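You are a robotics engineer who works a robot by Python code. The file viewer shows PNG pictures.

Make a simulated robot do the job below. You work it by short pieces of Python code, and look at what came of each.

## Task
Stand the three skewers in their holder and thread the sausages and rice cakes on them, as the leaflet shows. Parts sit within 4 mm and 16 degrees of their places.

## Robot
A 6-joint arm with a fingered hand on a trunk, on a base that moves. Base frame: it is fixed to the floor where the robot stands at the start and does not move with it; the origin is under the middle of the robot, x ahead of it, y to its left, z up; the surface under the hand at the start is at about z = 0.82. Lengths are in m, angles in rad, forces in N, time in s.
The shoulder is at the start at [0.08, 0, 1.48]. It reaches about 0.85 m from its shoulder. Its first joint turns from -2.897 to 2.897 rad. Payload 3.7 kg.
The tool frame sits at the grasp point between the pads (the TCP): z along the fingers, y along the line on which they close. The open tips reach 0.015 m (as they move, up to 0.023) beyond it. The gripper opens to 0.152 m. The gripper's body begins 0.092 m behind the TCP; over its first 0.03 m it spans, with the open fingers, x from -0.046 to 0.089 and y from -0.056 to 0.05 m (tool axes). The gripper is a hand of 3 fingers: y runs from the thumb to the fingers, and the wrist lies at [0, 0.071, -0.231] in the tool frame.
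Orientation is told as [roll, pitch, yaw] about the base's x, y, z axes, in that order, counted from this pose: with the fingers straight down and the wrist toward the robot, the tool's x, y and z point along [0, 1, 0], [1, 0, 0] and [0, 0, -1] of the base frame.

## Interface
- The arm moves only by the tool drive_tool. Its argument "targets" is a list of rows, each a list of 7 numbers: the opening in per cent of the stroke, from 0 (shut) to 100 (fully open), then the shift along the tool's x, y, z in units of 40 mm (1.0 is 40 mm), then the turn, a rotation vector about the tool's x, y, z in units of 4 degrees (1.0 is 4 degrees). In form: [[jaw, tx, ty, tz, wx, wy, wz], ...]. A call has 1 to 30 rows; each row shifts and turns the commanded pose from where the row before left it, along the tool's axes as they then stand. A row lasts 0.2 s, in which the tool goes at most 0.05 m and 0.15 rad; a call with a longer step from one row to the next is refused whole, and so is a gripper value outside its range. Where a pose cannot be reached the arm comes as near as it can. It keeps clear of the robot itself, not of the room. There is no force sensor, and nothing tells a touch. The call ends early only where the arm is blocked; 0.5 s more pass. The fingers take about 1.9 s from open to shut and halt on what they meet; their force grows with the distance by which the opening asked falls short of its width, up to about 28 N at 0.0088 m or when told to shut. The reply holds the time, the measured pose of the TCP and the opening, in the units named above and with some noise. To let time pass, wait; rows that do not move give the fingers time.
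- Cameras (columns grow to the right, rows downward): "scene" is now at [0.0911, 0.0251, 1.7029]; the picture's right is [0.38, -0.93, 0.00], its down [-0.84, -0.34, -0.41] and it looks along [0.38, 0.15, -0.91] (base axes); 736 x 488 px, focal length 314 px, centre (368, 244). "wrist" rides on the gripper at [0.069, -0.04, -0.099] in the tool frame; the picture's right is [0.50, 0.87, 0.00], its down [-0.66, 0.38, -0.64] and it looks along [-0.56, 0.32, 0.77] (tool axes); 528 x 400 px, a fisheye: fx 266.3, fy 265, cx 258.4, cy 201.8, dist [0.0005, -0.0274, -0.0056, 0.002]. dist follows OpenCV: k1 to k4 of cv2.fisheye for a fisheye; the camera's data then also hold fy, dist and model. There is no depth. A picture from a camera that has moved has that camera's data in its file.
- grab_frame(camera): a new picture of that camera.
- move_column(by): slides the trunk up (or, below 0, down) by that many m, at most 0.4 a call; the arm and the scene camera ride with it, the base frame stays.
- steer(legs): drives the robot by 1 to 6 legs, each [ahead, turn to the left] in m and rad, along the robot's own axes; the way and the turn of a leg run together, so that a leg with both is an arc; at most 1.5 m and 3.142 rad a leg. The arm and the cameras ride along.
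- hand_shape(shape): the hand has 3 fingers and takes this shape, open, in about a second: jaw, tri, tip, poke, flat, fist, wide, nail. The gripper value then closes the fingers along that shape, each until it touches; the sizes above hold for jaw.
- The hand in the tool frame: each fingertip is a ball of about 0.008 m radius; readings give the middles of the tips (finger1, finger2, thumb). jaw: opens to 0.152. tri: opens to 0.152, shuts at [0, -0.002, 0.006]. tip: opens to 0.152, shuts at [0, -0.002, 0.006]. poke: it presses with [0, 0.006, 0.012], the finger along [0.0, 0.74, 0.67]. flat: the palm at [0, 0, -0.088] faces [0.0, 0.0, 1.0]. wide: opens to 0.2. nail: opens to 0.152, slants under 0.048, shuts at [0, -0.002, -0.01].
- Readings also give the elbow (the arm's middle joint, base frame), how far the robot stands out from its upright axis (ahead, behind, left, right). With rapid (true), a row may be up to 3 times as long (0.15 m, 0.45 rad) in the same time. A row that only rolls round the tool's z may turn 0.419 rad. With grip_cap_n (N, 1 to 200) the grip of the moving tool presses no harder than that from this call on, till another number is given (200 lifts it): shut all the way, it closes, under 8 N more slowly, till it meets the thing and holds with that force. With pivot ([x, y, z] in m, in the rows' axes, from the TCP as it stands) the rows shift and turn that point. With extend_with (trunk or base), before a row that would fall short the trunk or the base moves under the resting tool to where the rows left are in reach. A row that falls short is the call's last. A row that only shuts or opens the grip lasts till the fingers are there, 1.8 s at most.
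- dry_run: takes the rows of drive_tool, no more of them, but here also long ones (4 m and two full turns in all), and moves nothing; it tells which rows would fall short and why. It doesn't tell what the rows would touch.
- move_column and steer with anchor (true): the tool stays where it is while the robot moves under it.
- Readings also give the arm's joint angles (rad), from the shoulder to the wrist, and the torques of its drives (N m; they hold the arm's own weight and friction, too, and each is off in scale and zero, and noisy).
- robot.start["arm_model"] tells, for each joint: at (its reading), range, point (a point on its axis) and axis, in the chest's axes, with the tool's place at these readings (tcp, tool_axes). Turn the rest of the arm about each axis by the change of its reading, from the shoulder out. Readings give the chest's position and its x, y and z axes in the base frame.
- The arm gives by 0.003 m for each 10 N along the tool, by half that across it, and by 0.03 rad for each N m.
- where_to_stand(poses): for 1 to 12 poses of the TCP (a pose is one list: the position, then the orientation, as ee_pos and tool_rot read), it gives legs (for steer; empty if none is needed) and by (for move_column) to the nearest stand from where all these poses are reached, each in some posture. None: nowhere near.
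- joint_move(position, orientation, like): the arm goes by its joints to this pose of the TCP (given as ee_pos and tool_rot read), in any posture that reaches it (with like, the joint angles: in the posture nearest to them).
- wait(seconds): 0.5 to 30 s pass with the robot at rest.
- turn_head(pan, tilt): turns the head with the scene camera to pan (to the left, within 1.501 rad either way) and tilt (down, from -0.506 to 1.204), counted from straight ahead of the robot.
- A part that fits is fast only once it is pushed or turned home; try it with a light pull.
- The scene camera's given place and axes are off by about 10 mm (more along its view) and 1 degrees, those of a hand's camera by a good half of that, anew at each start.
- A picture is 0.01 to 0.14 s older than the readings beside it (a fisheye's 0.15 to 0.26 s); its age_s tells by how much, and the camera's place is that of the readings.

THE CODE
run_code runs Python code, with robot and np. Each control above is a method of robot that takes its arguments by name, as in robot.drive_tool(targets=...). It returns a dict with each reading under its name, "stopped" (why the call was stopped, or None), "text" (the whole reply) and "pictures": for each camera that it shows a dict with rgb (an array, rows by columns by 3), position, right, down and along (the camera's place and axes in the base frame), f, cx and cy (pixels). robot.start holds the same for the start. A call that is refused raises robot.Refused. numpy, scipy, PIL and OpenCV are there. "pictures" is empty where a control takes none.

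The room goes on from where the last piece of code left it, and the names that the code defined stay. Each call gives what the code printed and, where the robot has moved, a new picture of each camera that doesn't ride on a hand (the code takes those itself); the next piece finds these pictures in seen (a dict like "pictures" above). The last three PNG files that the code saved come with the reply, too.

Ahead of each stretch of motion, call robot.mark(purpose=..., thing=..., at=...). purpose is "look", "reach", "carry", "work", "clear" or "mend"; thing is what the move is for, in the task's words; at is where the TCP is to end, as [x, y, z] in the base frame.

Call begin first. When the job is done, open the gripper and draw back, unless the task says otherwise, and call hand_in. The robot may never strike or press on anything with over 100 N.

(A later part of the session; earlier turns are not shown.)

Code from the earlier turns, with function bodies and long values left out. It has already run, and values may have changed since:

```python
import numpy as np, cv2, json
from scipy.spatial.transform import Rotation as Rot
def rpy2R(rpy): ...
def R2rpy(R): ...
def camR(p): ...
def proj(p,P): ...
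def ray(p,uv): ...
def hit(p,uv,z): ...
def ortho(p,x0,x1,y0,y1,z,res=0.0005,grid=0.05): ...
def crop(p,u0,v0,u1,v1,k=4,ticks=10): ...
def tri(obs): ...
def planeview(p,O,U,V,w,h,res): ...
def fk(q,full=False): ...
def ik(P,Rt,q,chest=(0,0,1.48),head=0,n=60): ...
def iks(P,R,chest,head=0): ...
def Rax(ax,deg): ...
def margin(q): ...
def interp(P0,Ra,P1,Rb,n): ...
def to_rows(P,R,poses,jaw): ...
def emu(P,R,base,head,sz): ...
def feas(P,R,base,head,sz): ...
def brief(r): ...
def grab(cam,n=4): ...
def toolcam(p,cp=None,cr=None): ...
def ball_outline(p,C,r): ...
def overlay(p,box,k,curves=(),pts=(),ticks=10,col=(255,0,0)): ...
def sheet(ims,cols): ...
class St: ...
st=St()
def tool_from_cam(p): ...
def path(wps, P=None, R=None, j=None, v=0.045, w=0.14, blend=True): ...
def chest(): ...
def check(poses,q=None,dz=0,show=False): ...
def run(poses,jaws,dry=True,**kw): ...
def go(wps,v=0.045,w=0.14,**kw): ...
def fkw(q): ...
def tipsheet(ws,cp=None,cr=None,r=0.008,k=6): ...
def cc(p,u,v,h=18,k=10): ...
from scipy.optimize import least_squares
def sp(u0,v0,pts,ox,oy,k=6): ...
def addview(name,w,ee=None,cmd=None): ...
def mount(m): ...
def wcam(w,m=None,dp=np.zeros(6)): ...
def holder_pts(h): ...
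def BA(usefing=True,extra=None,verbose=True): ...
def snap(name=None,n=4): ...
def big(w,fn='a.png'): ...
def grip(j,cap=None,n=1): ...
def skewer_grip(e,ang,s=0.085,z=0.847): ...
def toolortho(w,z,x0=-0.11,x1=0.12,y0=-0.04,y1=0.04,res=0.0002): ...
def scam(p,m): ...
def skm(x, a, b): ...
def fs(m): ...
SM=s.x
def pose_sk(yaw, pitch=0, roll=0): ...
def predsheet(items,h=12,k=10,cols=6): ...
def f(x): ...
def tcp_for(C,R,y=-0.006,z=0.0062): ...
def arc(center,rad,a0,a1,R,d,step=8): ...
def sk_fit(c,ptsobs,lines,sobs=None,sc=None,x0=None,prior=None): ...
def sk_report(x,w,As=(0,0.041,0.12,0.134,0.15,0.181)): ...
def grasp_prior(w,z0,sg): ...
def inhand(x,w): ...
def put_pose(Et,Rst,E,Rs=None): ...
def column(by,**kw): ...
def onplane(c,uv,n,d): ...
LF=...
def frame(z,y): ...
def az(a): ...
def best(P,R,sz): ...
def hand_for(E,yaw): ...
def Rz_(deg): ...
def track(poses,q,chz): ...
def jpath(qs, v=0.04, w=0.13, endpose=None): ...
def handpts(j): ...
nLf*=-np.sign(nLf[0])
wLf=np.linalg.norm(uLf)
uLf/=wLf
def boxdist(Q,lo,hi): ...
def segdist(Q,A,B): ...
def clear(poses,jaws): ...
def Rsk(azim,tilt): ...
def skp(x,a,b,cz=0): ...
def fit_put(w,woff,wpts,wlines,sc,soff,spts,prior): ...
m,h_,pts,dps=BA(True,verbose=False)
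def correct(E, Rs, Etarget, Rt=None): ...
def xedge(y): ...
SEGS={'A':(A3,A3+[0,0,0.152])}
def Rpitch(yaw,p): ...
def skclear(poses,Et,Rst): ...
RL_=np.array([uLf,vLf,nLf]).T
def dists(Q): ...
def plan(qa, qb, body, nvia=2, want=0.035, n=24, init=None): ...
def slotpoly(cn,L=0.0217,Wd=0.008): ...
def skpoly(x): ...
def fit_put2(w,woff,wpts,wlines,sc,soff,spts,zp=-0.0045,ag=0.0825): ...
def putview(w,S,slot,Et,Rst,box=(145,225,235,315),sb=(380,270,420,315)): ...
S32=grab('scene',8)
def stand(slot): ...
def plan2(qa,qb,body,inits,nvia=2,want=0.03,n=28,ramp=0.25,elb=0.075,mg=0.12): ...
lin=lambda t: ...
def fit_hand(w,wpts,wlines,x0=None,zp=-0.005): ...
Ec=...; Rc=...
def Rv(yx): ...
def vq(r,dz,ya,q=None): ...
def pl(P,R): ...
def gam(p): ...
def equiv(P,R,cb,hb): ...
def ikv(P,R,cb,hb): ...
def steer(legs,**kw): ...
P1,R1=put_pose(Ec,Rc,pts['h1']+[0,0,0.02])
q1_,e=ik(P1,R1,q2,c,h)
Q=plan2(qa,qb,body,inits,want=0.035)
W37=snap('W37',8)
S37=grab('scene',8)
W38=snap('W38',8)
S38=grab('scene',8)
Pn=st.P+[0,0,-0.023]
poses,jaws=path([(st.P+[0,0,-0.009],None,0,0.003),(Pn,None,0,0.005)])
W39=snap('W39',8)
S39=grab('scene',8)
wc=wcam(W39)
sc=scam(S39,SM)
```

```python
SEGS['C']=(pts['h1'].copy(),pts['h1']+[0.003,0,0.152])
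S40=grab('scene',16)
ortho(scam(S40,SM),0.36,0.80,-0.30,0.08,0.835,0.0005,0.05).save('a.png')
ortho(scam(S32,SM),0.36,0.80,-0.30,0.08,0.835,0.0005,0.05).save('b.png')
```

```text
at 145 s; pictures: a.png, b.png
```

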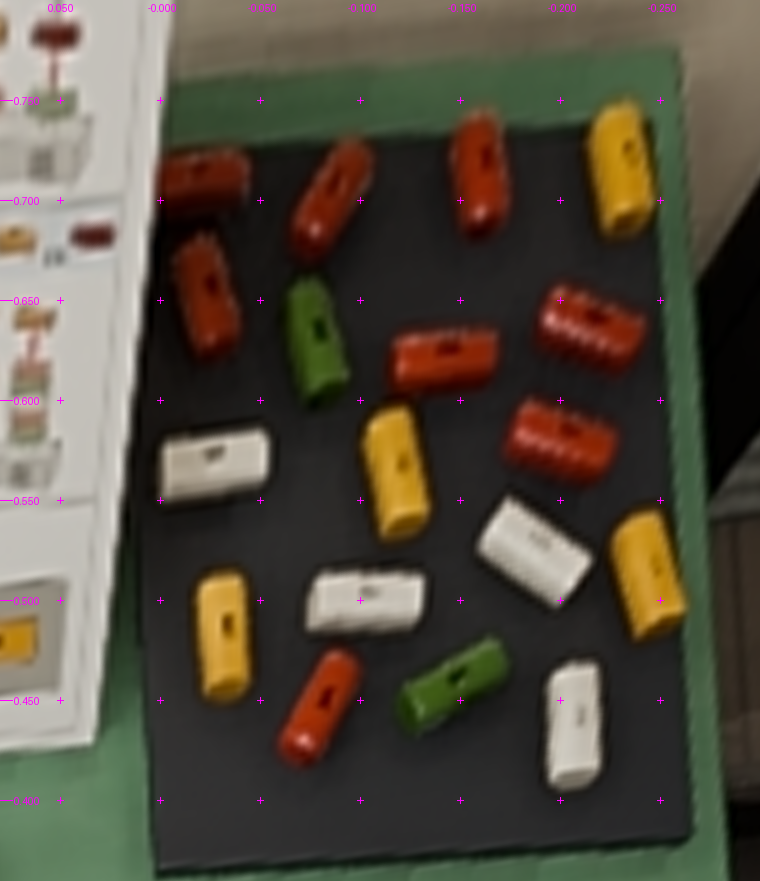

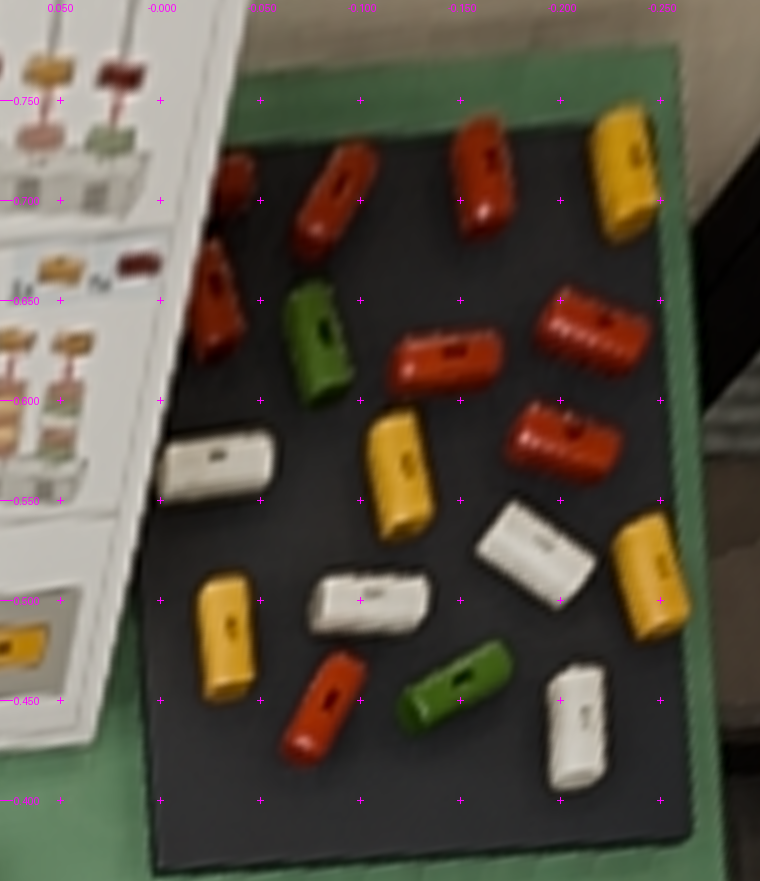

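```python
FOOD={'R1':[0.712,-0.021,94],'R2':[0.654,-0.023,10],'R3':[0.703,-0.085,-30],'R4':[0.716,-0.161,3],'R5':[0.622,-0.143,95],'R6':[0.639,-0.217,70],'R7':[0.582,-0.201,70],'R8':[0.447,-0.080,-28],
'Y1':[0.718,-0.231,5],'Y2':[0.566,-0.119,8],'Y3':[0.483,-0.032,0],'Y4':[0.515,-0.245,14],'W1':[0.570,-0.028,96],'W2':[0.501,-0.104,91],'W3':[0.526,-0.189,55],'W4':[0.439,-0.208,0],'G1':[0.632,-0.079,8],'G2':[0.458,-0.147,-58]}
ZF=0.834
DIG={'T':-90,'F1':30,'F2':150}
def ucap(a): return np.array([np.cos(np.radians(a)),np.sin(np.radians(a)),0])
def grasp_pose(C,sa,dig,off=0.006,zt=0.005):
    # sa: world azimuth from the piece toward the single digit; tool angle a maps to world azimuth yx - a
    R=Rv(sa+DIG[dig]); return np.array(C)-R@(ucap(DIG[dig])*off+[0,0,zt]),R
def armpts(q,cb,hb):
    p,R,pp,ax=fk(q,True); Rz=Rax('z',np.degrees(hb)); S,E,Wr=[Rz@pp[i]+cb for i in (1,2,4)]; a6=Rz@ax[4]
    o=[np.r_[S+(E-S)*t,0.075] for t in (0.3,0.55,0.8,1)]+[np.r_[E+(Wr-E)*t,0.058] for t in (0.25,0.5,0.75,1)]+[np.r_[Wr+a6*s*0.025,0.048] for s in(-1,1)]
    return np.array(o)
def leafd(Q):   # leaflet and everything behind it
    L=(Q-LF['BL'])@RL_; d1=boxdist(L,[0,0,-0.004],[wLf,0.342,0.0])
    uu=np.maximum(0,L[:,0]-wLf); return np.minimum(d1,np.sqrt(uu**2+np.maximum(0,L[:,2])**2+np.maximum(0,Q[:,2]-1.119)**2))
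WALL=0.781
def walld(Q): return WALL-0.063*(Q[:,1]+0.05)-Q[:,0]
def foodd(Q,names):
    d=np.full(len(Q),9.)
    for n in names:
        x,y,a=FOOD[n]; C=np.array([x,y,ZF]); d=np.minimum(d,segdist(Q,C-az(a)*0.017,C+az(a)*0.017)-0.0108)
    return d
def options(n,bx,by,hb,others,jaw=31):
    x,y,a=FOOD[n]; out=[]
    for dig in DIG:
        for sa in (a+90,a-90):
            P,R=grasp_pose([x,y,ZF],sa,dig); zc=None
            for z in np.arange(1.48,1.17,-0.02):
                cb=np.array([bx,by,z]); m,q=ikv(P,R,cb,hb)
                if m>0.2-0.1*(q[3]>0.6) and ikv(P+[0,0,0.035],R,cb,hb)[0]>0.06: zc=z; break
            if zc is None: continue
            H=handpts(jaw); Q=np.vstack([np.c_[P+H[:,:3]@R.T,H[:,3]],armpts(q,cb,hb)])
            out.append((dig,round((np.degrees(np.arctan2(R[1,1],R[0,1])))%360),round(zc,2),*[int(1000*(f(Q[:,:3])-Q[:,3]).min()) for f in (leafd,walld,lambda Q:foodd(Q,others))],round(sa%360)))
    return out
print(nLf,uLf,wLf)
BS=(0.105,0.035,-0.38)
for n in FOOD: print(n,[tuple(v if isinstance(v,str) else float(v) if i==2 else int(v) for i,v in enumerate(o[:6])) for o in options(n,*BS,[k for k in FOOD if k!=n])])
cb=np.array([BS[0],BS[1],1.48])
for s in ('h1','h2','h3'):
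    print(s,[(dig,sa,[round(float(ikv(*grasp_pose(np.r_[pts[s][:2],z],sa+3.6,dig),cb,BS[2])[0]),2) for z in (0.92,1.025)]) for dig in DIG for sa in (0,180)])
```

```text
[-0.861 -0.061  0.505] [ 0.072 -0.997  0.   ] 0.48323174538155467
R1 [('F1', 124, 1.4, -48, 6, -6), ('F2', 244, 1.38, 7, -42, -6)]
R2 [('T', 280, 1.4, 3, 36, 4), ('T', 100, 1.44, -58, 66, 5), ('F1', 220, 1.48, 7, 28, 5), ('F2', 160, 1.48, -25, 58, 4)]
R3 [('T', 240, 1.38, 78, -20, 1), ('F1', 180, 1.44, 52, 6, 7), ('F2', 120, 1.42, 7, 29, 1)]
R4 [('T', 93, 1.32, 46, 8, 16), ('F1', 213, 1.36, 133, -20, 16), ('F2', 153, 1.4, 94, 9, 14)]
R5 [('T', 185, 1.48, 123, 100, -5), ('F1', 125, 1.48, 56, 104, 8), ('F2', 245, 1.44, 122, 54, 8), ('F2', 65, 1.44, 52, 78, -5)]
R6 [('F1', 100, 1.42, 110, 87, 7), ('F2', 220, 1.4, 194, 49, 7), ('F2', 40, 1.34, 113, 42, 0)]
R7 [('F1', 100, 1.48, 105, 143, 1), ('F2', 220, 1.48, 188, 105, 1), ('F2', 40, 1.42, 113, 98, 4)]
R8 [('T', 242, 1.48, 53, 235, 1), ('T', 62, 1.48, 31, 237, 0), ('F1', 182, 1.48, 58, 261, 0), ('F2', 122, 1.48, 53, 284, 1)]
Y1 [('T', 95, 1.3, 96, 12, 17), ('F1', 215, 1.3, 156, -19, 17)]
Y2 [('T', 278, 1.46, 93, 129, 1), ('T', 98, 1.48, 16, 159, 3), ('F1', 38, 1.46, 54, 102, 1), ('F1', 218, 1.48, 97, 123, 3)]
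Y3 [('T', 270, 1.48, 0, 201, 3), ('T', 90, 1.48, 16, 231, 9), ('F1', 210, 1.48, 14, 205, 9), ('F2', 150, 1.48, 0, 236, 3)]
Y4 [('T', 104, 1.48, 149, 222, 4), ('F1', 44, 1.48, 168, 165, -3), ('F1', 224, 1.48, 219, 180, 4), ('F2', 164, 1.48, 216, 209, -3)]
W1 [('T', 186, 1.48, 5, 144, 14), ('F1', 126, 1.48, -20, 148, 9), ('F1', 306, 1.48, -24, 119, 14), ('F2', 246, 1.48, 3, 99, 9), ('F2', 66, 1.48, -52, 124, 14)]
W2 [('T', 181, 1.48, 73, 218, 0), ('F1', 121, 1.48, 54, 223, 0), ('F2', 241, 1.48, 77, 173, 0), ('F2', 61, 1.48, 21, 193, 0)]
W3 [('F1', 85, 1.48, 95, 190, -5), ('F1', 265, 1.48, 151, 170, 6), ('F2', 205, 1.48, 174, 172, -5), ('F2', 25, 1.48, 125, 144, 6)]
W4 [('T', 90, 1.48, 134, 286, 3), ('F1', 30, 1.48, 156, 230, 11), ('F1', 210, 1.48, 191, 260, 3), ('F2', 150, 1.48, 176, 291, 11)]
G1 [('T', 278, 1.4, 58, 60, 3), ('T', 98, 1.46, -20, 90, 4), ('F1', 218, 1.48, 62, 55, 4), ('F2', 158, 1.48, 26, 85, 3)]
G2 [('T', 212, 1.48, 138, 242, 0), ('F2', 92, 1.48, 90, 270, 0)]
h1 [('T', 0, [0.49, 0.18]), ('T', 180, [-1.0, -1.0]), ('F1', 0, [0.49, 0.18]), ('F1', 180, [-1.0, -1.0]), ('F2', 0, [-1.0, -1.0]), ('F2', 180, [-1.0, -1.0])]
h2 [('T', 0, [0.55, 0.21]), ('T', 180, [-1.0, -1.0]), ('F1', 0, [0.35, 0.04]), ('F1', 180, [-1.0, -1.0]), ('F2', 0, [-1.0, -1.0]), ('F2', 180, [0.13, 0.06])]
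h3 [('T', 0, [0.45, 0.09]), ('T', 180, [-1.0, -1.0]), ('F1', 0, [0.17, -1.0]), ('F1', 180, [0.03, -1.0]), ('F2', 0, [-1.0, -1.0]), ('F2', 180, [0.45, 0.09])]
at 145 s; pictures: none, as the robot has not moved
```

```python
c0_,h=chest(); c_new=c0_+[0,0,0.075]; qn=np.array(st.last['joint angles'])
PH=np.array([0.40,-0.10,0.935]); RH=Rv(190)
print('tool y az',np.degrees(np.arctan2(RH[1,1],RH[0,1])),'now',ikv(PH,RH,c_new,h),'new',ikv(PH,RH,np.array([BS[0],BS[1],c_new[2]]),BS[2]))
RH2=Rv(330); print('alt',ikv(PH,RH2,c_new,h),ikv(PH,RH2,np.array([BS[0],BS[1],c_new[2]]),BS[2]))
print(qn)
```

```text
tool y az 100.00000000000003 now (np.float64(0.5648916915356301), array([ 1.439,  0.74 ,  0.   ,  0.865, -0.595, -1.221, -2.085])) new (np.float64(0.28395962159253973), array([-0.211, -0.213,  0.   ,  2.251, -0.659, -1.723, -2.124]))
alt (-1, array([ 1.666,  1.134,  0.   ,  0.035,  0.695, -1.344,  1.207])) (-1, array([ 0.352, -0.1  ,  0.   ,  2.147,  0.792, -2.007,  1.746]))
[ 1.319  0.072  0.     1.306  1.515 -1.737 -0.223]
at 145 s; pictures: none, as the robot has not moved
```

```python
robot.mark(purpose='clear',thing='third skewer',at=[float(x) for x in st.P+[0,0,0.075]])
column(0.075)
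c,h=chest(); qn=np.array(st.last['joint angles'])
qb=ikv(PH,RH,c,h)[1]
Pa=st.P-st.R[:,2]*0.015+[0,0,0.02]; qa,e=ik(Pa,st.R,qn,c,h); print(e)
body=np.vstack([handpts(15),[[0,0.071,-0.231,0.07]]])
inits=[[lin(1/3)+d1,lin(2/3)+d2] for d1,d2 in [([0,0,0,0.5,0,0,0],[0,0,0,0.5,0,0,0]),([0.1,0,0,0.7,0.3,0.2,0],[0.1,0,0,0.7,0.3,0.2,0]),([0.3,0,0,0,0,0,0],[0.3,0,0,0.2,0,0,0])]]
Q=plan2(qa,qb,body,inits,want=0.035,elb=0.05)
poses=jpath([qn]+list(Q),endpose=(PH,RH),v=0.045,w=0.14)
print(check(poses,show=True)); print(clear(poses,15),len(poses))
print(robot.dry_run(targets=to_rows(st.P,st.R,poses,11)[:30])['text'])
```

```text
column t 146.2 None err mm [-1.5 -2.1  1. ] [-0.1258, 0.1222, 1.4203] gap 0.0176
7.147055481033824e-06
[np.float64(0.147), np.float64(0.264), np.float64(5.469)]
clear mm [  8.  17.  26.  45.  66.  85.  99. 107. 102.  90.  77.  59.  34.  35.  54.  68.  86.  80.  73.  72.  77.  83.  89.  96. 103. 108. 105. 100.]
[0.323 0.287 1.022] [ 1.37  0.03  1.45  1.51 -1.8  -0.2 ] 0.21 [-0.04  0.17  1.08]
[0.313 0.279 1.04 ] [ 1.41 -0.    1.55  1.48 -1.82 -0.27] 0.19 [-0.05  0.18  1.08]
[0.302 0.273 1.057] [ 1.44 -0.04  1.66  1.44 -1.84 -0.34] 0.17 [-0.06  0.18  1.08]
[0.29  0.268 1.073] [ 1.48 -0.07  1.76  1.4  -1.86 -0.41] 0.15 [-0.07  0.18  1.08]
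[0.279 0.263 1.087] [ 1.51 -0.1   1.86  1.35 -1.87 -0.48] 0.14 [-0.08  0.19  1.08]
[0.27  0.258 1.098] [ 1.54 -0.12  1.95  1.3  -1.88 -0.56] 0.13 [-0.09  0.19  1.08]
[0.264 0.252 1.106] [ 1.57 -0.14  2.03  1.24 -1.89 -0.64] 0.12 [-0.09  0.2   1.08]
[0.262 0.244 1.111] [ 1.6  -0.14  2.09  1.17 -1.89 -0.72] 0.12 [-0.09  0.2   1.08]
[0.266 0.232 1.11 ] [ 1.62 -0.13  2.13  1.09 -1.87 -0.8 ] 0.13 [-0.09  0.19  1.08]
[0.278 0.214 1.105] [ 1.63 -0.1   2.13  1.   -1.85 -0.88] 0.16 [-0.08  0.19  1.08]
[0.297 0.191 1.095] [ 1.64 -0.05  2.11  0.89 -1.81 -0.96] 0.19 [-0.07  0.18  1.08]
[0.321 0.163 1.083] [ 1.63  0.02  2.05  0.78 -1.77 -1.04] 0.24 [-0.05  0.17  1.08]
[0.347 0.132 1.07 ] [ 1.62  0.09  1.97  0.66 -1.72 -1.12] 0.29 [-0.03  0.15  1.08]
[0.374 0.101 1.057] [ 1.61  0.18  1.88  0.53 -1.66 -1.19] 0.35 [-0.01  0.14  1.09]
[0.4   0.07  1.045] [ 1.6   0.26  1.78  0.41 -1.6  -1.27] 0.41 [0.02 0.12 1.1 ]
[0.422 0.041 1.034] [ 1.58  0.34  1.67  0.29 -1.54 -1.34] 0.47 [0.04 0.11 1.11]
[0.441 0.016 1.025] [ 1.56  0.42  1.56  0.17 -1.49 -1.41] 0.52 [0.06 0.1  1.12]
[ 0.454 -0.006  1.015] [ 1.54  0.49  1.46  0.07 -1.44 -1.48] 0.57 [0.08 0.09 1.14]
[ 0.461 -0.025  1.005] [ 1.52  0.55  1.36 -0.04 -1.39 -1.55] 0.61 [0.1  0.09 1.15]
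[ 0.463 -0.04   0.994] [ 1.51  0.59  1.28 -0.13 -1.36 -1.63] 0.65 [0.11 0.08 1.16]
[ 0.459 -0.053  0.983] [ 1.49  0.63  1.19 -0.22 -1.32 -1.71] 0.68 [0.12 0.08 1.17]
[ 0.452 -0.065  0.972] [ 1.48  0.66  1.12 -0.3  -1.3  -1.78] 0.71 [0.13 0.08 1.17]
[ 0.442 -0.074  0.961] [ 1.47  0.69  1.05 -0.38 -1.27 -1.86] 0.73 [0.14 0.08 1.18]
[ 0.429 -0.083  0.95 ] [ 1.46  0.71  0.98 -0.46 -1.25 -1.93] 0.68 [0.14 0.08 1.18]
[ 0.415 -0.092  0.942] [ 1.45  0.73  0.92 -0.53 -1.24 -2.01] 0.62 [0.15 0.08 1.19]
[ 0.4   -0.1    0.935] [ 1.44  0.74  0.86 -0.6  -1.22 -2.08] 0.56 [0.15 0.08 1.19]
{'margin': np.float64(0.12), 'maxstep': np.float64(0.14), 'elbowz': np.float64(1.077), 'q': array([ 1.44,  0.74,  0.  ,  0.86, -0.6 , -1.22, -2.08])}
{'table': (100.0, 25, 0), 'holder': (111.0, 0, 15), 'leaflet': (71.9, 17, 9), 'A': (30.0, 12, 20), 'B': (15.5, 0, 14), 'C': (12.0, 0, 9)} 26
every row is in reach
fingertips at the last pose, as now bent (base frame): [[0.381, -0.096, 0.948], [0.411, -0.09, 0.948], [0.4, -0.118, 0.948]]
at 146 s; pictures: scene
```

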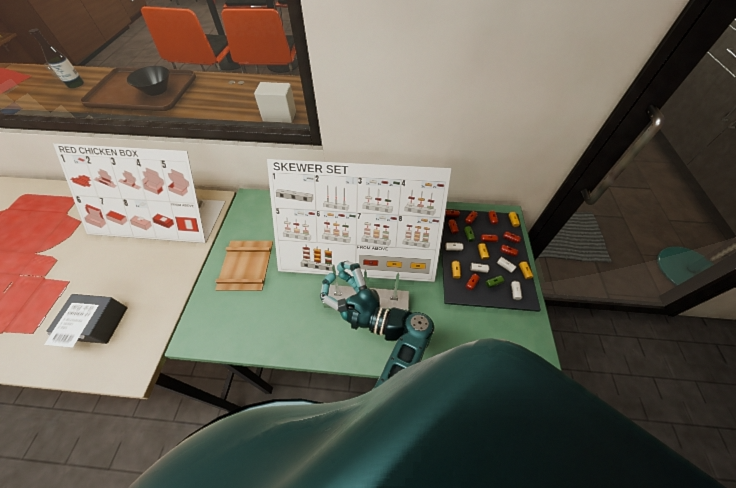

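```python
robot.mark(purpose='reach',thing='white rice cake',at=[0.439,-0.214,0.838])
run(poses,11)
st.last=robot.hand_shape(shape='jaw'); st.jaw=100; print(st.last['fingertips'])
W41=snap('W41',6); big(W41,'a.png')
b=np.array(st.last['robot x, y, heading']); d=np.array(BS[:2])-b[:2]; hd=np.arctan2(d[1],d[0]); print(b,hd,np.hypot(*d))
steer([[0.0,float(hd-b[2])],[float(np.hypot(*d)),0.0]],anchor=True); brief(st.last)
```

```text
t 151.9 cmd [0.4, -0.1, 0.935] err mm [-2.8 -1.8  3.6] rot [-0.007 -0.004 -0.002] gap 0.0176
[[0.0715, 0.0406, 0.0071], [-0.0715, 0.0417, 0.0057], [0.0007, -0.0832, 0.0057]]
[-0.124  0.121  1.001] -0.35968080606065655 0.2443352000838193
steer t 169.5 None [ 0.104  0.034 -0.364] err mm [-3.2 -0.8  4.1] gap 0.1509
{'stopped': None, 'time': 169.5, 'ee_pos': [0.3968, -0.1008, 0.9391], 'tool_rot': [0.002, 0.005, 1.74], 'finger_gap': 0.1509, 'joint angles': [-0.19, -0.211, 0.0, 2.26, -0.665, -1.73, -2.135], 'robot x, y, heading': [0.1042, 0.034, -0.364], 'chest position': [0.1026, 0.0345, 1.4198]}
at 170 s; pictures: scene, a.png
```

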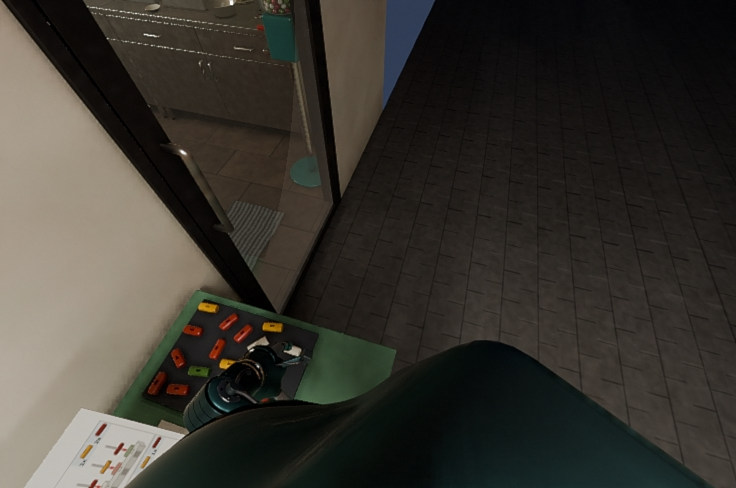

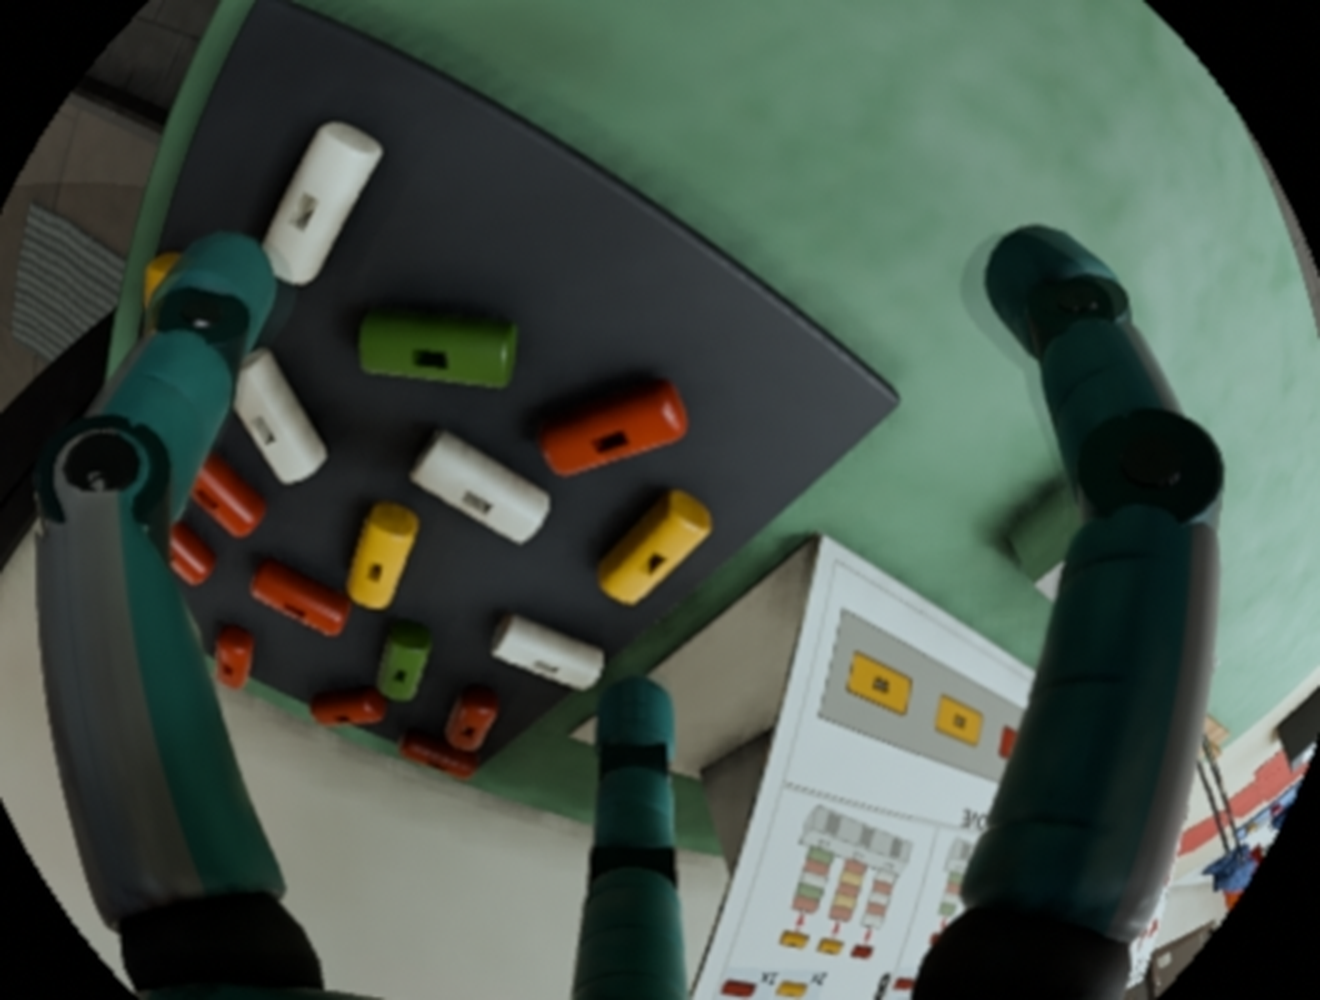

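```python
robot.mark(purpose='look',thing='holder and skewers',at=[float(x) for x in st.P])
st.last=robot.turn_head(pan=0.95,tilt=1.2)
st.P=np.array(st.last['ee_pos']); 
W42=snap('W42',10); S42=grab('scene',8)
ortho(wcam(W42),0.38,0.62,-0.27,0.05,0.8445,0.00025,0.02).save('a.png')
crop(gam(W42),90,30,300,250,6,10).save('b.png')
```

```text
at 172 s; pictures: scene, a.png, b.png
```

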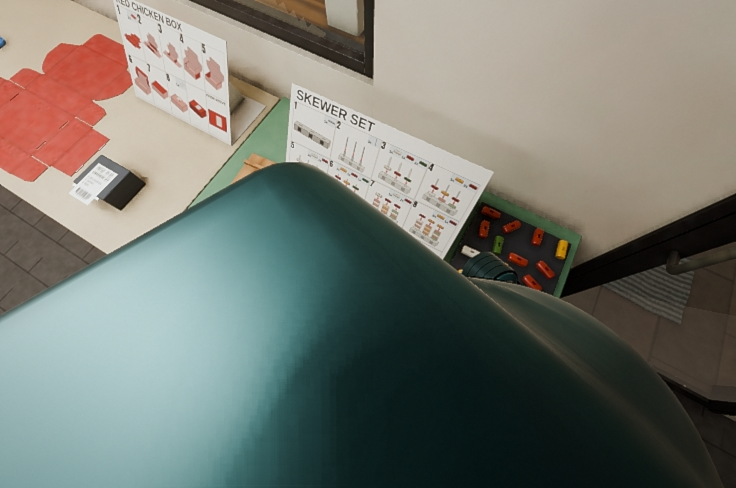

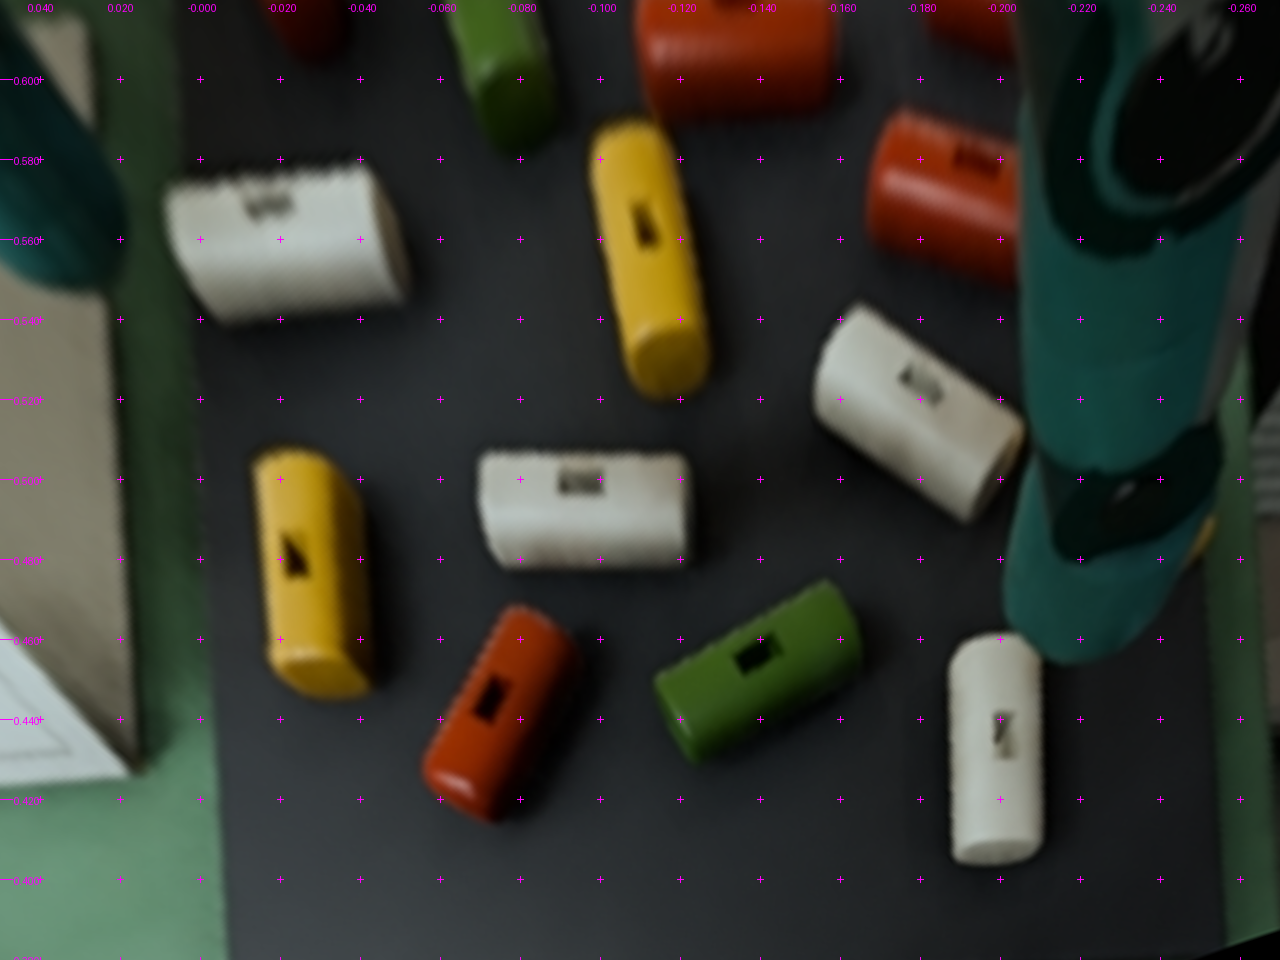

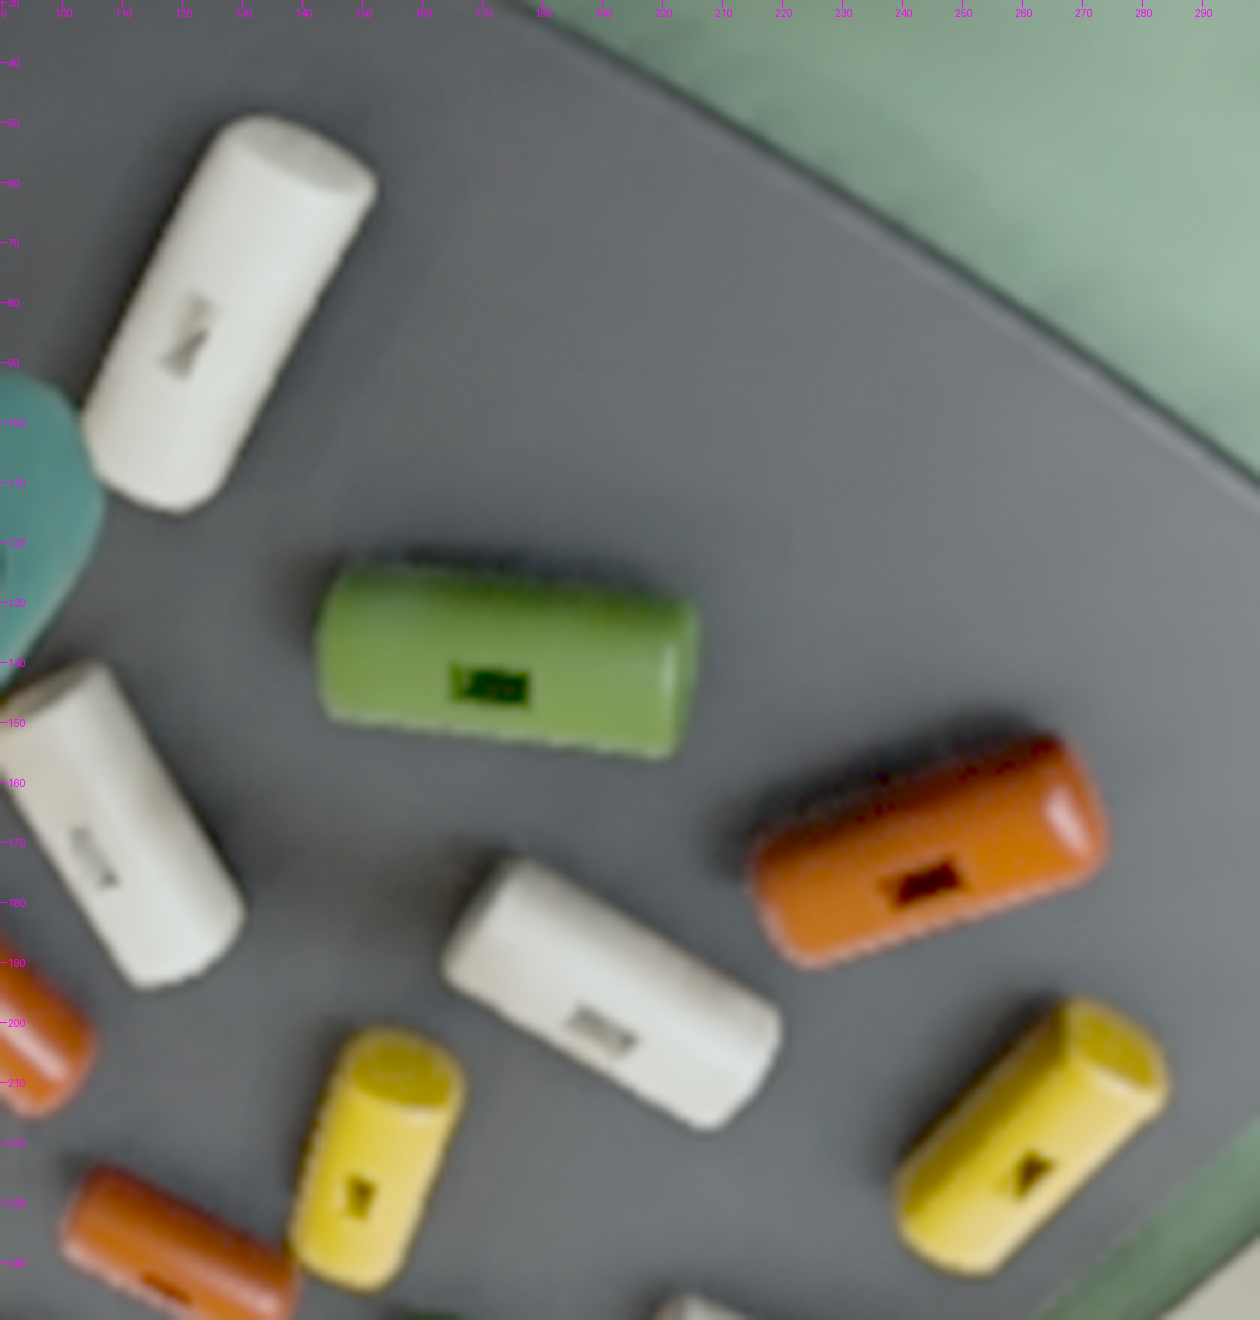

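```python
SH=np.array([-0.002,0.007])
for n in FOOD: FOOD[n][0]+=SH[0]; FOOD[n][1]+=SH[1]
FOOD['W4']=[0.436,-0.2005,0.5]
P,R=grasp_pose([0.436,-0.2005,ZF],-89.5,'T'); print(P)
st.R=rpy2R(st.last['tool_rot'])
poses,jaws=path([(P+[0,0,0.06],R,45),(P+[0,0,0.035],R,33,0.02)],v=0.025); print(check(poses))
robot.mark(purpose='reach',thing='white rice cake',at=[float(x) for x in P])
run(poses,jaws)
st.last=robot.wait(seconds=0.5); print(st.last['fingertips'])
W43=snap('W43',10); big(gam(W43),'a.png')
ortho(wcam(W43),0.39,0.55,-0.26,-0.10,0.8445,0.0002,0.01).save('b.png')
```

```text
[ 0.436 -0.195  0.839]
{'margin': np.float64(0.32), 'maxstep': np.float64(0.08), 'elbowz': np.float64(1.077), 'q': array([ 0.1 , -0.03,  0.  ,  1.83, -0.61, -1.46, -2.09])}
t 173.4 cmd [0.4359, -0.1945, 0.874] err mm [-0.  -1.  -0.4] rot [ 0.002 -0.001  0.001] gap 0.0657
[[0.0268, 0.0149, 0.0062], [-0.027, 0.0157, 0.0067], [0.0001, -0.0336, 0.0057]]
at 174 s; pictures: scene, a.png, b.png
```

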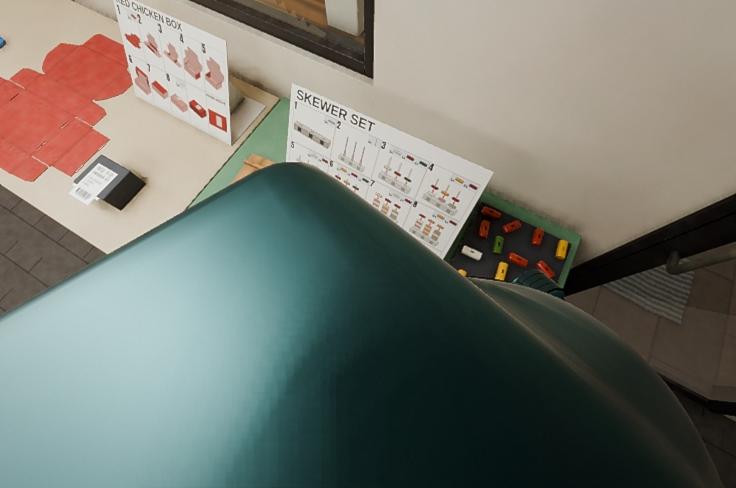

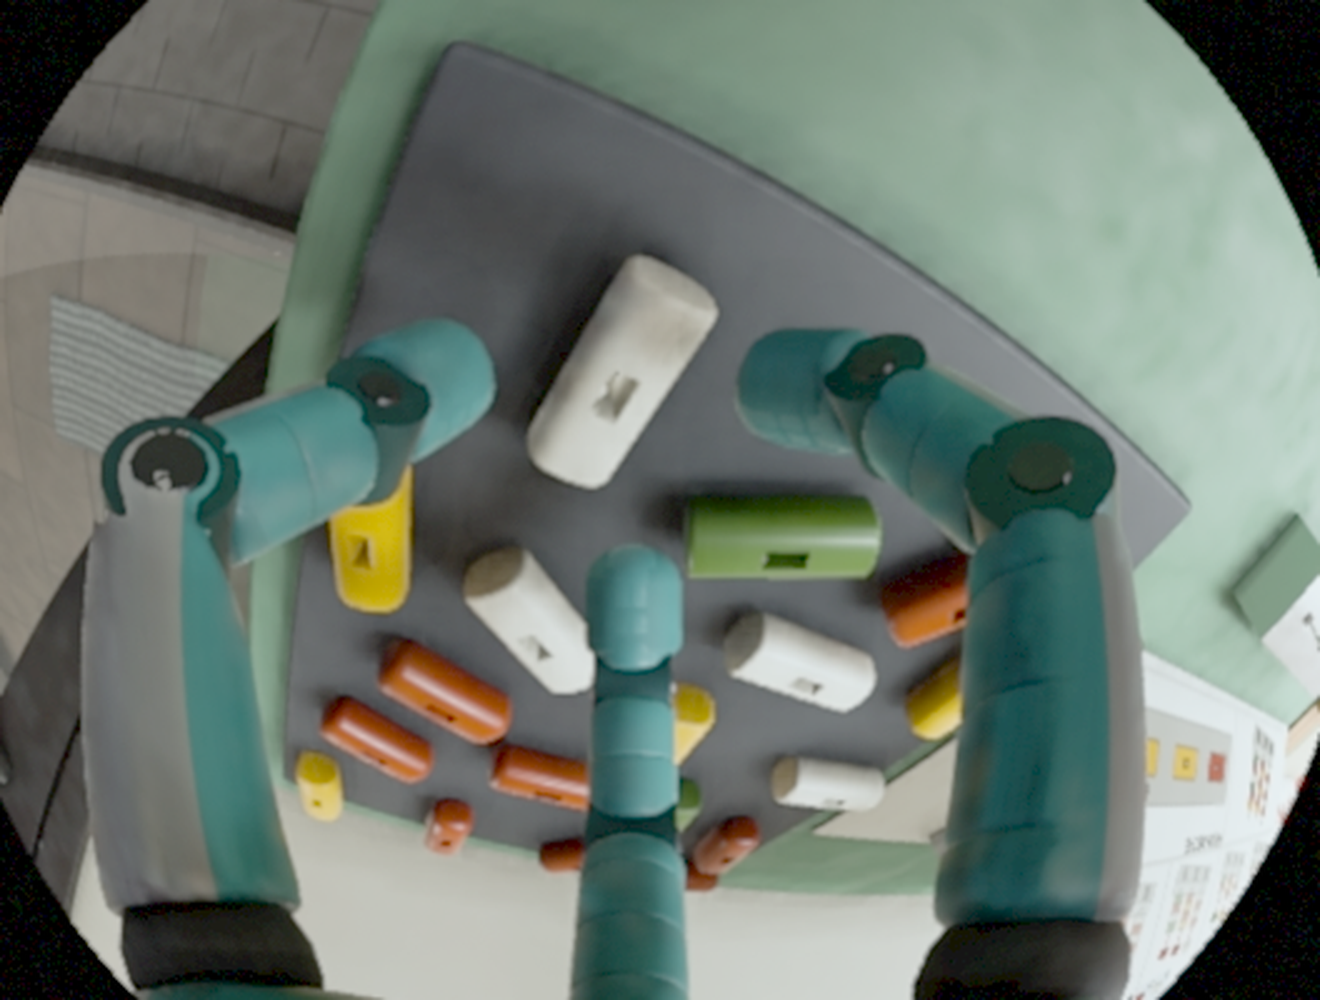

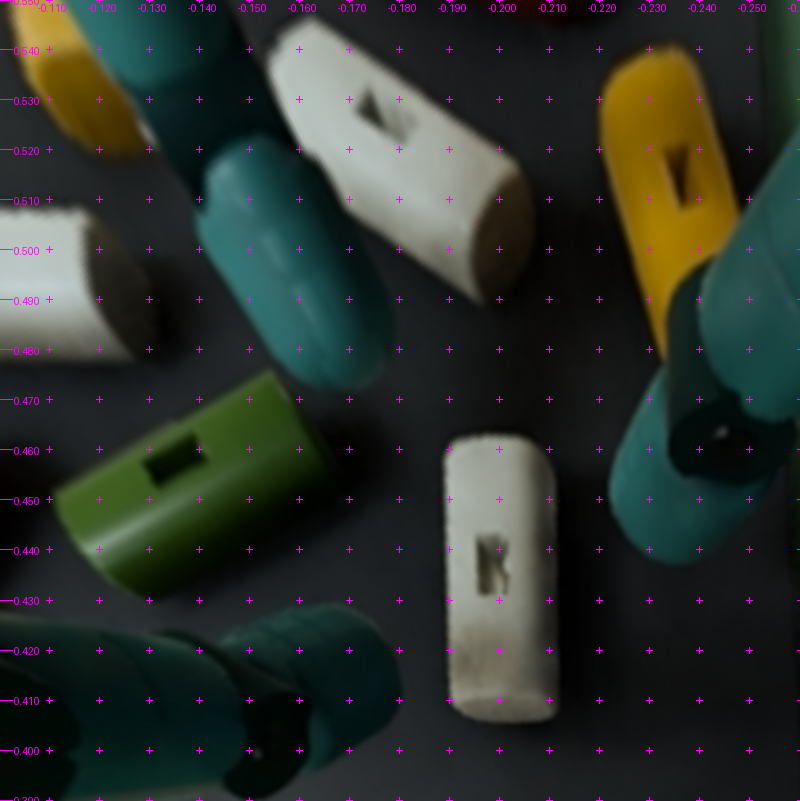

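```python
from scipy.spatial import ConvexHull
from scipy.ndimage import map_coordinates, gaussian_filter
PM=dict(r=0.0105,hl=0.025,hh=0.0098); RE={'W':0.0015,'Y':0.002,'G':0.002,'R':0.0045}
def pmesh(col,pm=None):
    pm=PM if pm is None else pm; re=RE[col]; th=np.linspace(0,2*np.pi,48,endpoint=False); o=[]
    for s in(-1,1):
        for ph in np.linspace(0,np.pi/2,5):
            rr=pm['r']-re+re*np.cos(ph); o.append(np.c_[np.full(48,s*(pm['hl']-re+re*np.sin(ph))),rr*np.cos(th),np.clip(rr*np.sin(th),-pm['hh'],pm['hh'])])
    return np.vstack(o)
def isc(rgb,col):
    r,g,b=[rgb[...,i]+1.0 for i in range(3)]
    if col=='W': return (np.minimum(np.minimum(r,g),b)>62)&(r>0.85*g)&(b>0.62*r)
    if col=='Y': return (r>45)&(g>0.55*r)&(g<1.0*r)&(b<0.45*r)
    if col=='R': return (r>22)&(g<0.55*r)&(b<0.5*r)
    if col=='G': return (g>18)&(r<0.9*g)&(b<0.55*g)&(b<r)
    if col=='T': return (r<0.72*g)&(b>0.72*g)
def sil(cam,C,R,col,pm=None,n=90):
    # points on the model's outline, in piece coordinates
    M=pmesh(col,pm); d=C+M@R.T-cam['position']; ax=(C-cam['position']); ax/=np.linalg.norm(ax)
    e1=np.cross(ax,R[:,0]); e1/=np.linalg.norm(e1); e2=np.cross(ax,e1); uv=np.c_[d@e1,d@e2]/(d@ax)[:,None]
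    v=ConvexHull(uv).vertices; v=np.r_[v,v[0]]; s=np.r_[0,np.cumsum(np.linalg.norm(np.diff(uv[v],axis=0),axis=1))]
    t=np.linspace(0,s[-1],n,endpoint=False); i=np.clip(np.searchsorted(s,t,'right')-1,0,len(v)-2); f=(t-s[i])/(s[i+1]-s[i])
    return v[i],v[i+1],f
def silpts(cam,C,R,col,S,pm=None):
    M=pmesh(col,pm); return proj(cam,C+(M[S[0]]*(1-S[2][:,None])+M[S[1]]*S[2][:,None])@R.T)
def samp(img,uv): return np.stack([map_coordinates(img[...,k],[uv[...,1],uv[...,0]],order=1,mode='nearest') for k in range(3)],-1)
def edges(cam,C,R,col,rng,pm=None):
    img=cam['rgb'].astype(float); G=255*(img/255)**0.7
    S=sil(cam,C,R,col,pm); U=silpts(cam,C,R,col,S,pm); T=np.roll(U,-1,0)-np.roll(U,1,0); N=np.c_[T[:,1],-T[:,0]]; N/=np.linalg.norm(N,axis=1)[:,None]
    if np.mean(np.sum(N*(U-U.mean(0)),1))<0: N=-N
    ss=np.arange(-rng-3,rng+3.01,0.25); L=U[:,None]+N[:,None]*ss[None,:,None]; V=samp(img,L); Vg=samp(G,L)
    gr=np.linalg.norm(Vg[:,16:-8]-Vg[:,8:-16],axis=2); ins=isc(V[:,3:-21],col); out=V[:,21:-3]
    sc=gr*ins*(~isc(out,col))*(~isc(out,'T')); k=sc.argmax(1); ok=sc.max(1)>14
    s0=ss[12:-12]; off=np.zeros(len(U))
    for i in np.where(ok)[0]:
        lo,hi=max(0,k[i]-5),min(len(s0),k[i]+6); wg=np.maximum(0,gr[i,lo:hi]-0.6*gr[i,lo:hi].max()); off[i]=(wg*s0[lo:hi]).sum()/wg.sum()
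    ok&=(U[:,0]>3)&(U[:,0]<img.shape[1]-4)&(U[:,1]>3)&(U[:,1]<img.shape[0]-4)
    return S,U+N*off[:,None],N,ok
names=['W4','G2','W2','R8','Y3','Y2','W3']; cams=[wcam(W42),wcam(W43)]
x=np.r_[0.838,PM['r'],PM['hl'],PM['hh'],np.zeros(3),np.ravel([[FOOD[n][0]-0.002,FOOD[n][1]-0.001,np.radians(FOOD[n][2])*0.02] for n in names])]
def unp(x): return dict(r=x[1],hl=x[2],hh=x[3]),[(np.r_[x[7+3*i:9+3*i],x[0]],Rax('z',np.degrees(x[9+3*i]/0.02))) for i in range(len(names))]
for rng in (7,4,2,2):
    pm,ps=unp(x); E_=[[edges(cm,C-x[4:7]*j,R,n[0],rng,pm) for (C,R),n in zip(ps,names)] for j,cm in enumerate(cams)]
    def f(x):
        pm,ps=unp(x); r=[x[4:7]/0.0002]
        for j,cm in enumerate(cams):
            for (C,R),n,(S,U,N,ok) in zip(ps,names,E_[j]): r.append(np.sum((silpts(cm,C-x[4:7]*j,R,n[0],S,pm)-U)*N,1)[ok])
        return np.concatenate(r)
    s=least_squares(f,x,loss='soft_l1',f_scale=0.5,x_scale=0.001); x=s.x; print(len(s.fun),np.median(np.abs(s.fun)).round(2),(x[:7]*1000).round(2))
pm,ps=unp(x)
for n,(C,R) in zip(names,ps): print(n,C.round(4).tolist(),np.degrees(np.arctan2(R[1,0],R[0,0])).round(1))
def closed(U): return np.vstack([U,U[:1]])
sheet([overlay(gam(cm),box,5,[closed(silpts(cm,C-x[4:7]*j,R,n[0],sil(cm,C,R,n[0],pm),pm)) for (C,R),n in zip(ps,names)],ticks=20,col=(0,255,255)) for j,(cm,box) in enumerate(zip(cams,[(85,40,290,250),(175,90,380,300)]))],2).save('a.png')
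```

```text
957 0.37 [840.87  10.88  24.3    9.38  -0.45   0.03  -0.2 ]
961 0.32 [840.9   10.92  24.53   9.09  -0.52   0.03  -0.19]
926 0.25 [840.72  11.05  24.55   9.05  -0.49   0.04  -0.33]
911 0.22 [840.69  11.09  24.54   9.02  -0.49   0.04  -0.35]
W4 [0.4333, -0.1998, 0.8407] 1.3
G2 [0.4536, -0.1393, 0.8407] -60.6
W2 [0.4953, -0.0959, 0.8407] 89.7
R8 [0.4426, -0.0744, 0.8407] -29.0
Y3 [0.4777, -0.0267, 0.8407] 3.4
Y2 [0.5577, -0.112, 0.8407] 10.3
W3 [0.5195, -0.1792, 0.8407] 54.5
at 174 s; pictures: none, as the robot has not moved
```

```python
PM.update(r=0.011,hl=0.0246,hh=0.0091); ZF=0.8407
for n,(C,R) in zip(names,ps): FOOD[n]=[C[0],C[1],float(np.degrees(np.arctan2(R[1,0],R[0,0])))]
def fitpiece(cam,C,R,col,mode='mat',rngs=(8,4,2,2),prior=None):
    # mode 'mat': x,y,yaw free ; 'free': all but the roll
    C=np.array(C,float)
    for rng in rngs:
        S,U,N,ok=edges(cam,C,R,col,rng)
        def pose(x): return (C+[x[0],x[1],0],Rax('z',np.degrees(x[2]/0.02))@R) if mode=='mat' else (C+x[:3],R@Rot.from_rotvec([0,x[3]/0.02,x[4]/0.02]).as_matrix())
        def f(x):
            C1,R1=pose(x); r=np.sum((silpts(cam,C1,R1,col,S)-U)*N,1)[ok]
            return r if prior is None else np.r_[r,prior(C1,R1)]
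        s=least_squares(f,np.zeros(3 if mode=='mat' else 5),loss='soft_l1',f_scale=0.5,x_scale=0.001); C,R=pose(s.x)
    return C,R,int(ok.sum()),float(np.median(np.abs(s.fun)))
def outline(cam,C,R,col): return closed(silpts(cam,C,R,col,sil(cam,C,R,col)))
def hole(cam,C,R,s=1): return proj(cam,C+np.array([[a*0.0056,b*0.003,s*0.0091] for a,b in [(1,1),(1,-1),(-1,-1),(-1,1),(1,1)]])@R.T)
wc=wcam(W43); C,R,n_,md=fitpiece(wc,[0.4333,-0.1998,ZF],Rax('z',1.3),'W'); print(C.round(4).tolist(),np.degrees(np.arctan2(R[1,0],R[0,0])),n_,md)
im1=overlay(gam(W43),(190,90,310,210),7,[outline(wc,C,R,'W'),hole(wc,C,R)],ticks=20,col=(0,255,255))
ya=np.degrees(np.arctan2(R[1,0],R[0,0]))
Pg,Rg=grasp_pose(C,ya-90,'T',off=0.0063,zt=0.0065)
def rel(w,P,R):   # commanded pose that takes the measured pose of view w to (P,R)
    dR=R@w['R'].T; return st.P+(P-w['P']),dR@st.R
Pc,Rc_=rel(W43,Pg,Rg); print(Pg.round(4).tolist(),Pc.round(4).tolist())
robot.mark(purpose='reach',thing='white rice cake',at=[float(v) for v in Pg])
go([(Pc+[0,0,0.012],Rc_,33,0.012),(Pc,Rc_,33,0.006)])
grip(0,10)
robot.mark(purpose='carry',thing='white rice cake',at=[0.33,0.307,1.03])
column(1.478-st.last['chest position'][2])
print(st.last['fingertips'])
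W44=snap('W44',8)
sheet([im1,crop(gam(W44),190,80,330,220,6,20)],2).save('a1.png')
```

```text
[0.434, -0.1996, 0.8407] 1.3706129770928215 58 0.20558424534233982
[0.4339, -0.1933, 0.8472] [0.4339, -0.1929, 0.8469]
t 175.1 cmd [0.4339, -0.1929, 0.8469] err mm [-0.8  0.3 -0.3] rot [ 0.005 -0.002 -0.001] gap 0.0506
grip t 175.8 gap 0.0383 tips [[0.0233, 0.0136, 0.0056], [-0.0252, 0.0146, 0.0059], [0.0003, -0.0257, 0.0059]] None
column t 177.1 None err mm [-0.4  0.1 -1.9] [0.1019, 0.0357, 1.4776] gap 0.0296
[[0.0132, 0.0081, 0.0024], [-0.0145, 0.0082, 0.0033], [0.0005, -0.0222, 0.0065]]
at 177 s; pictures: scene, a1.png
```

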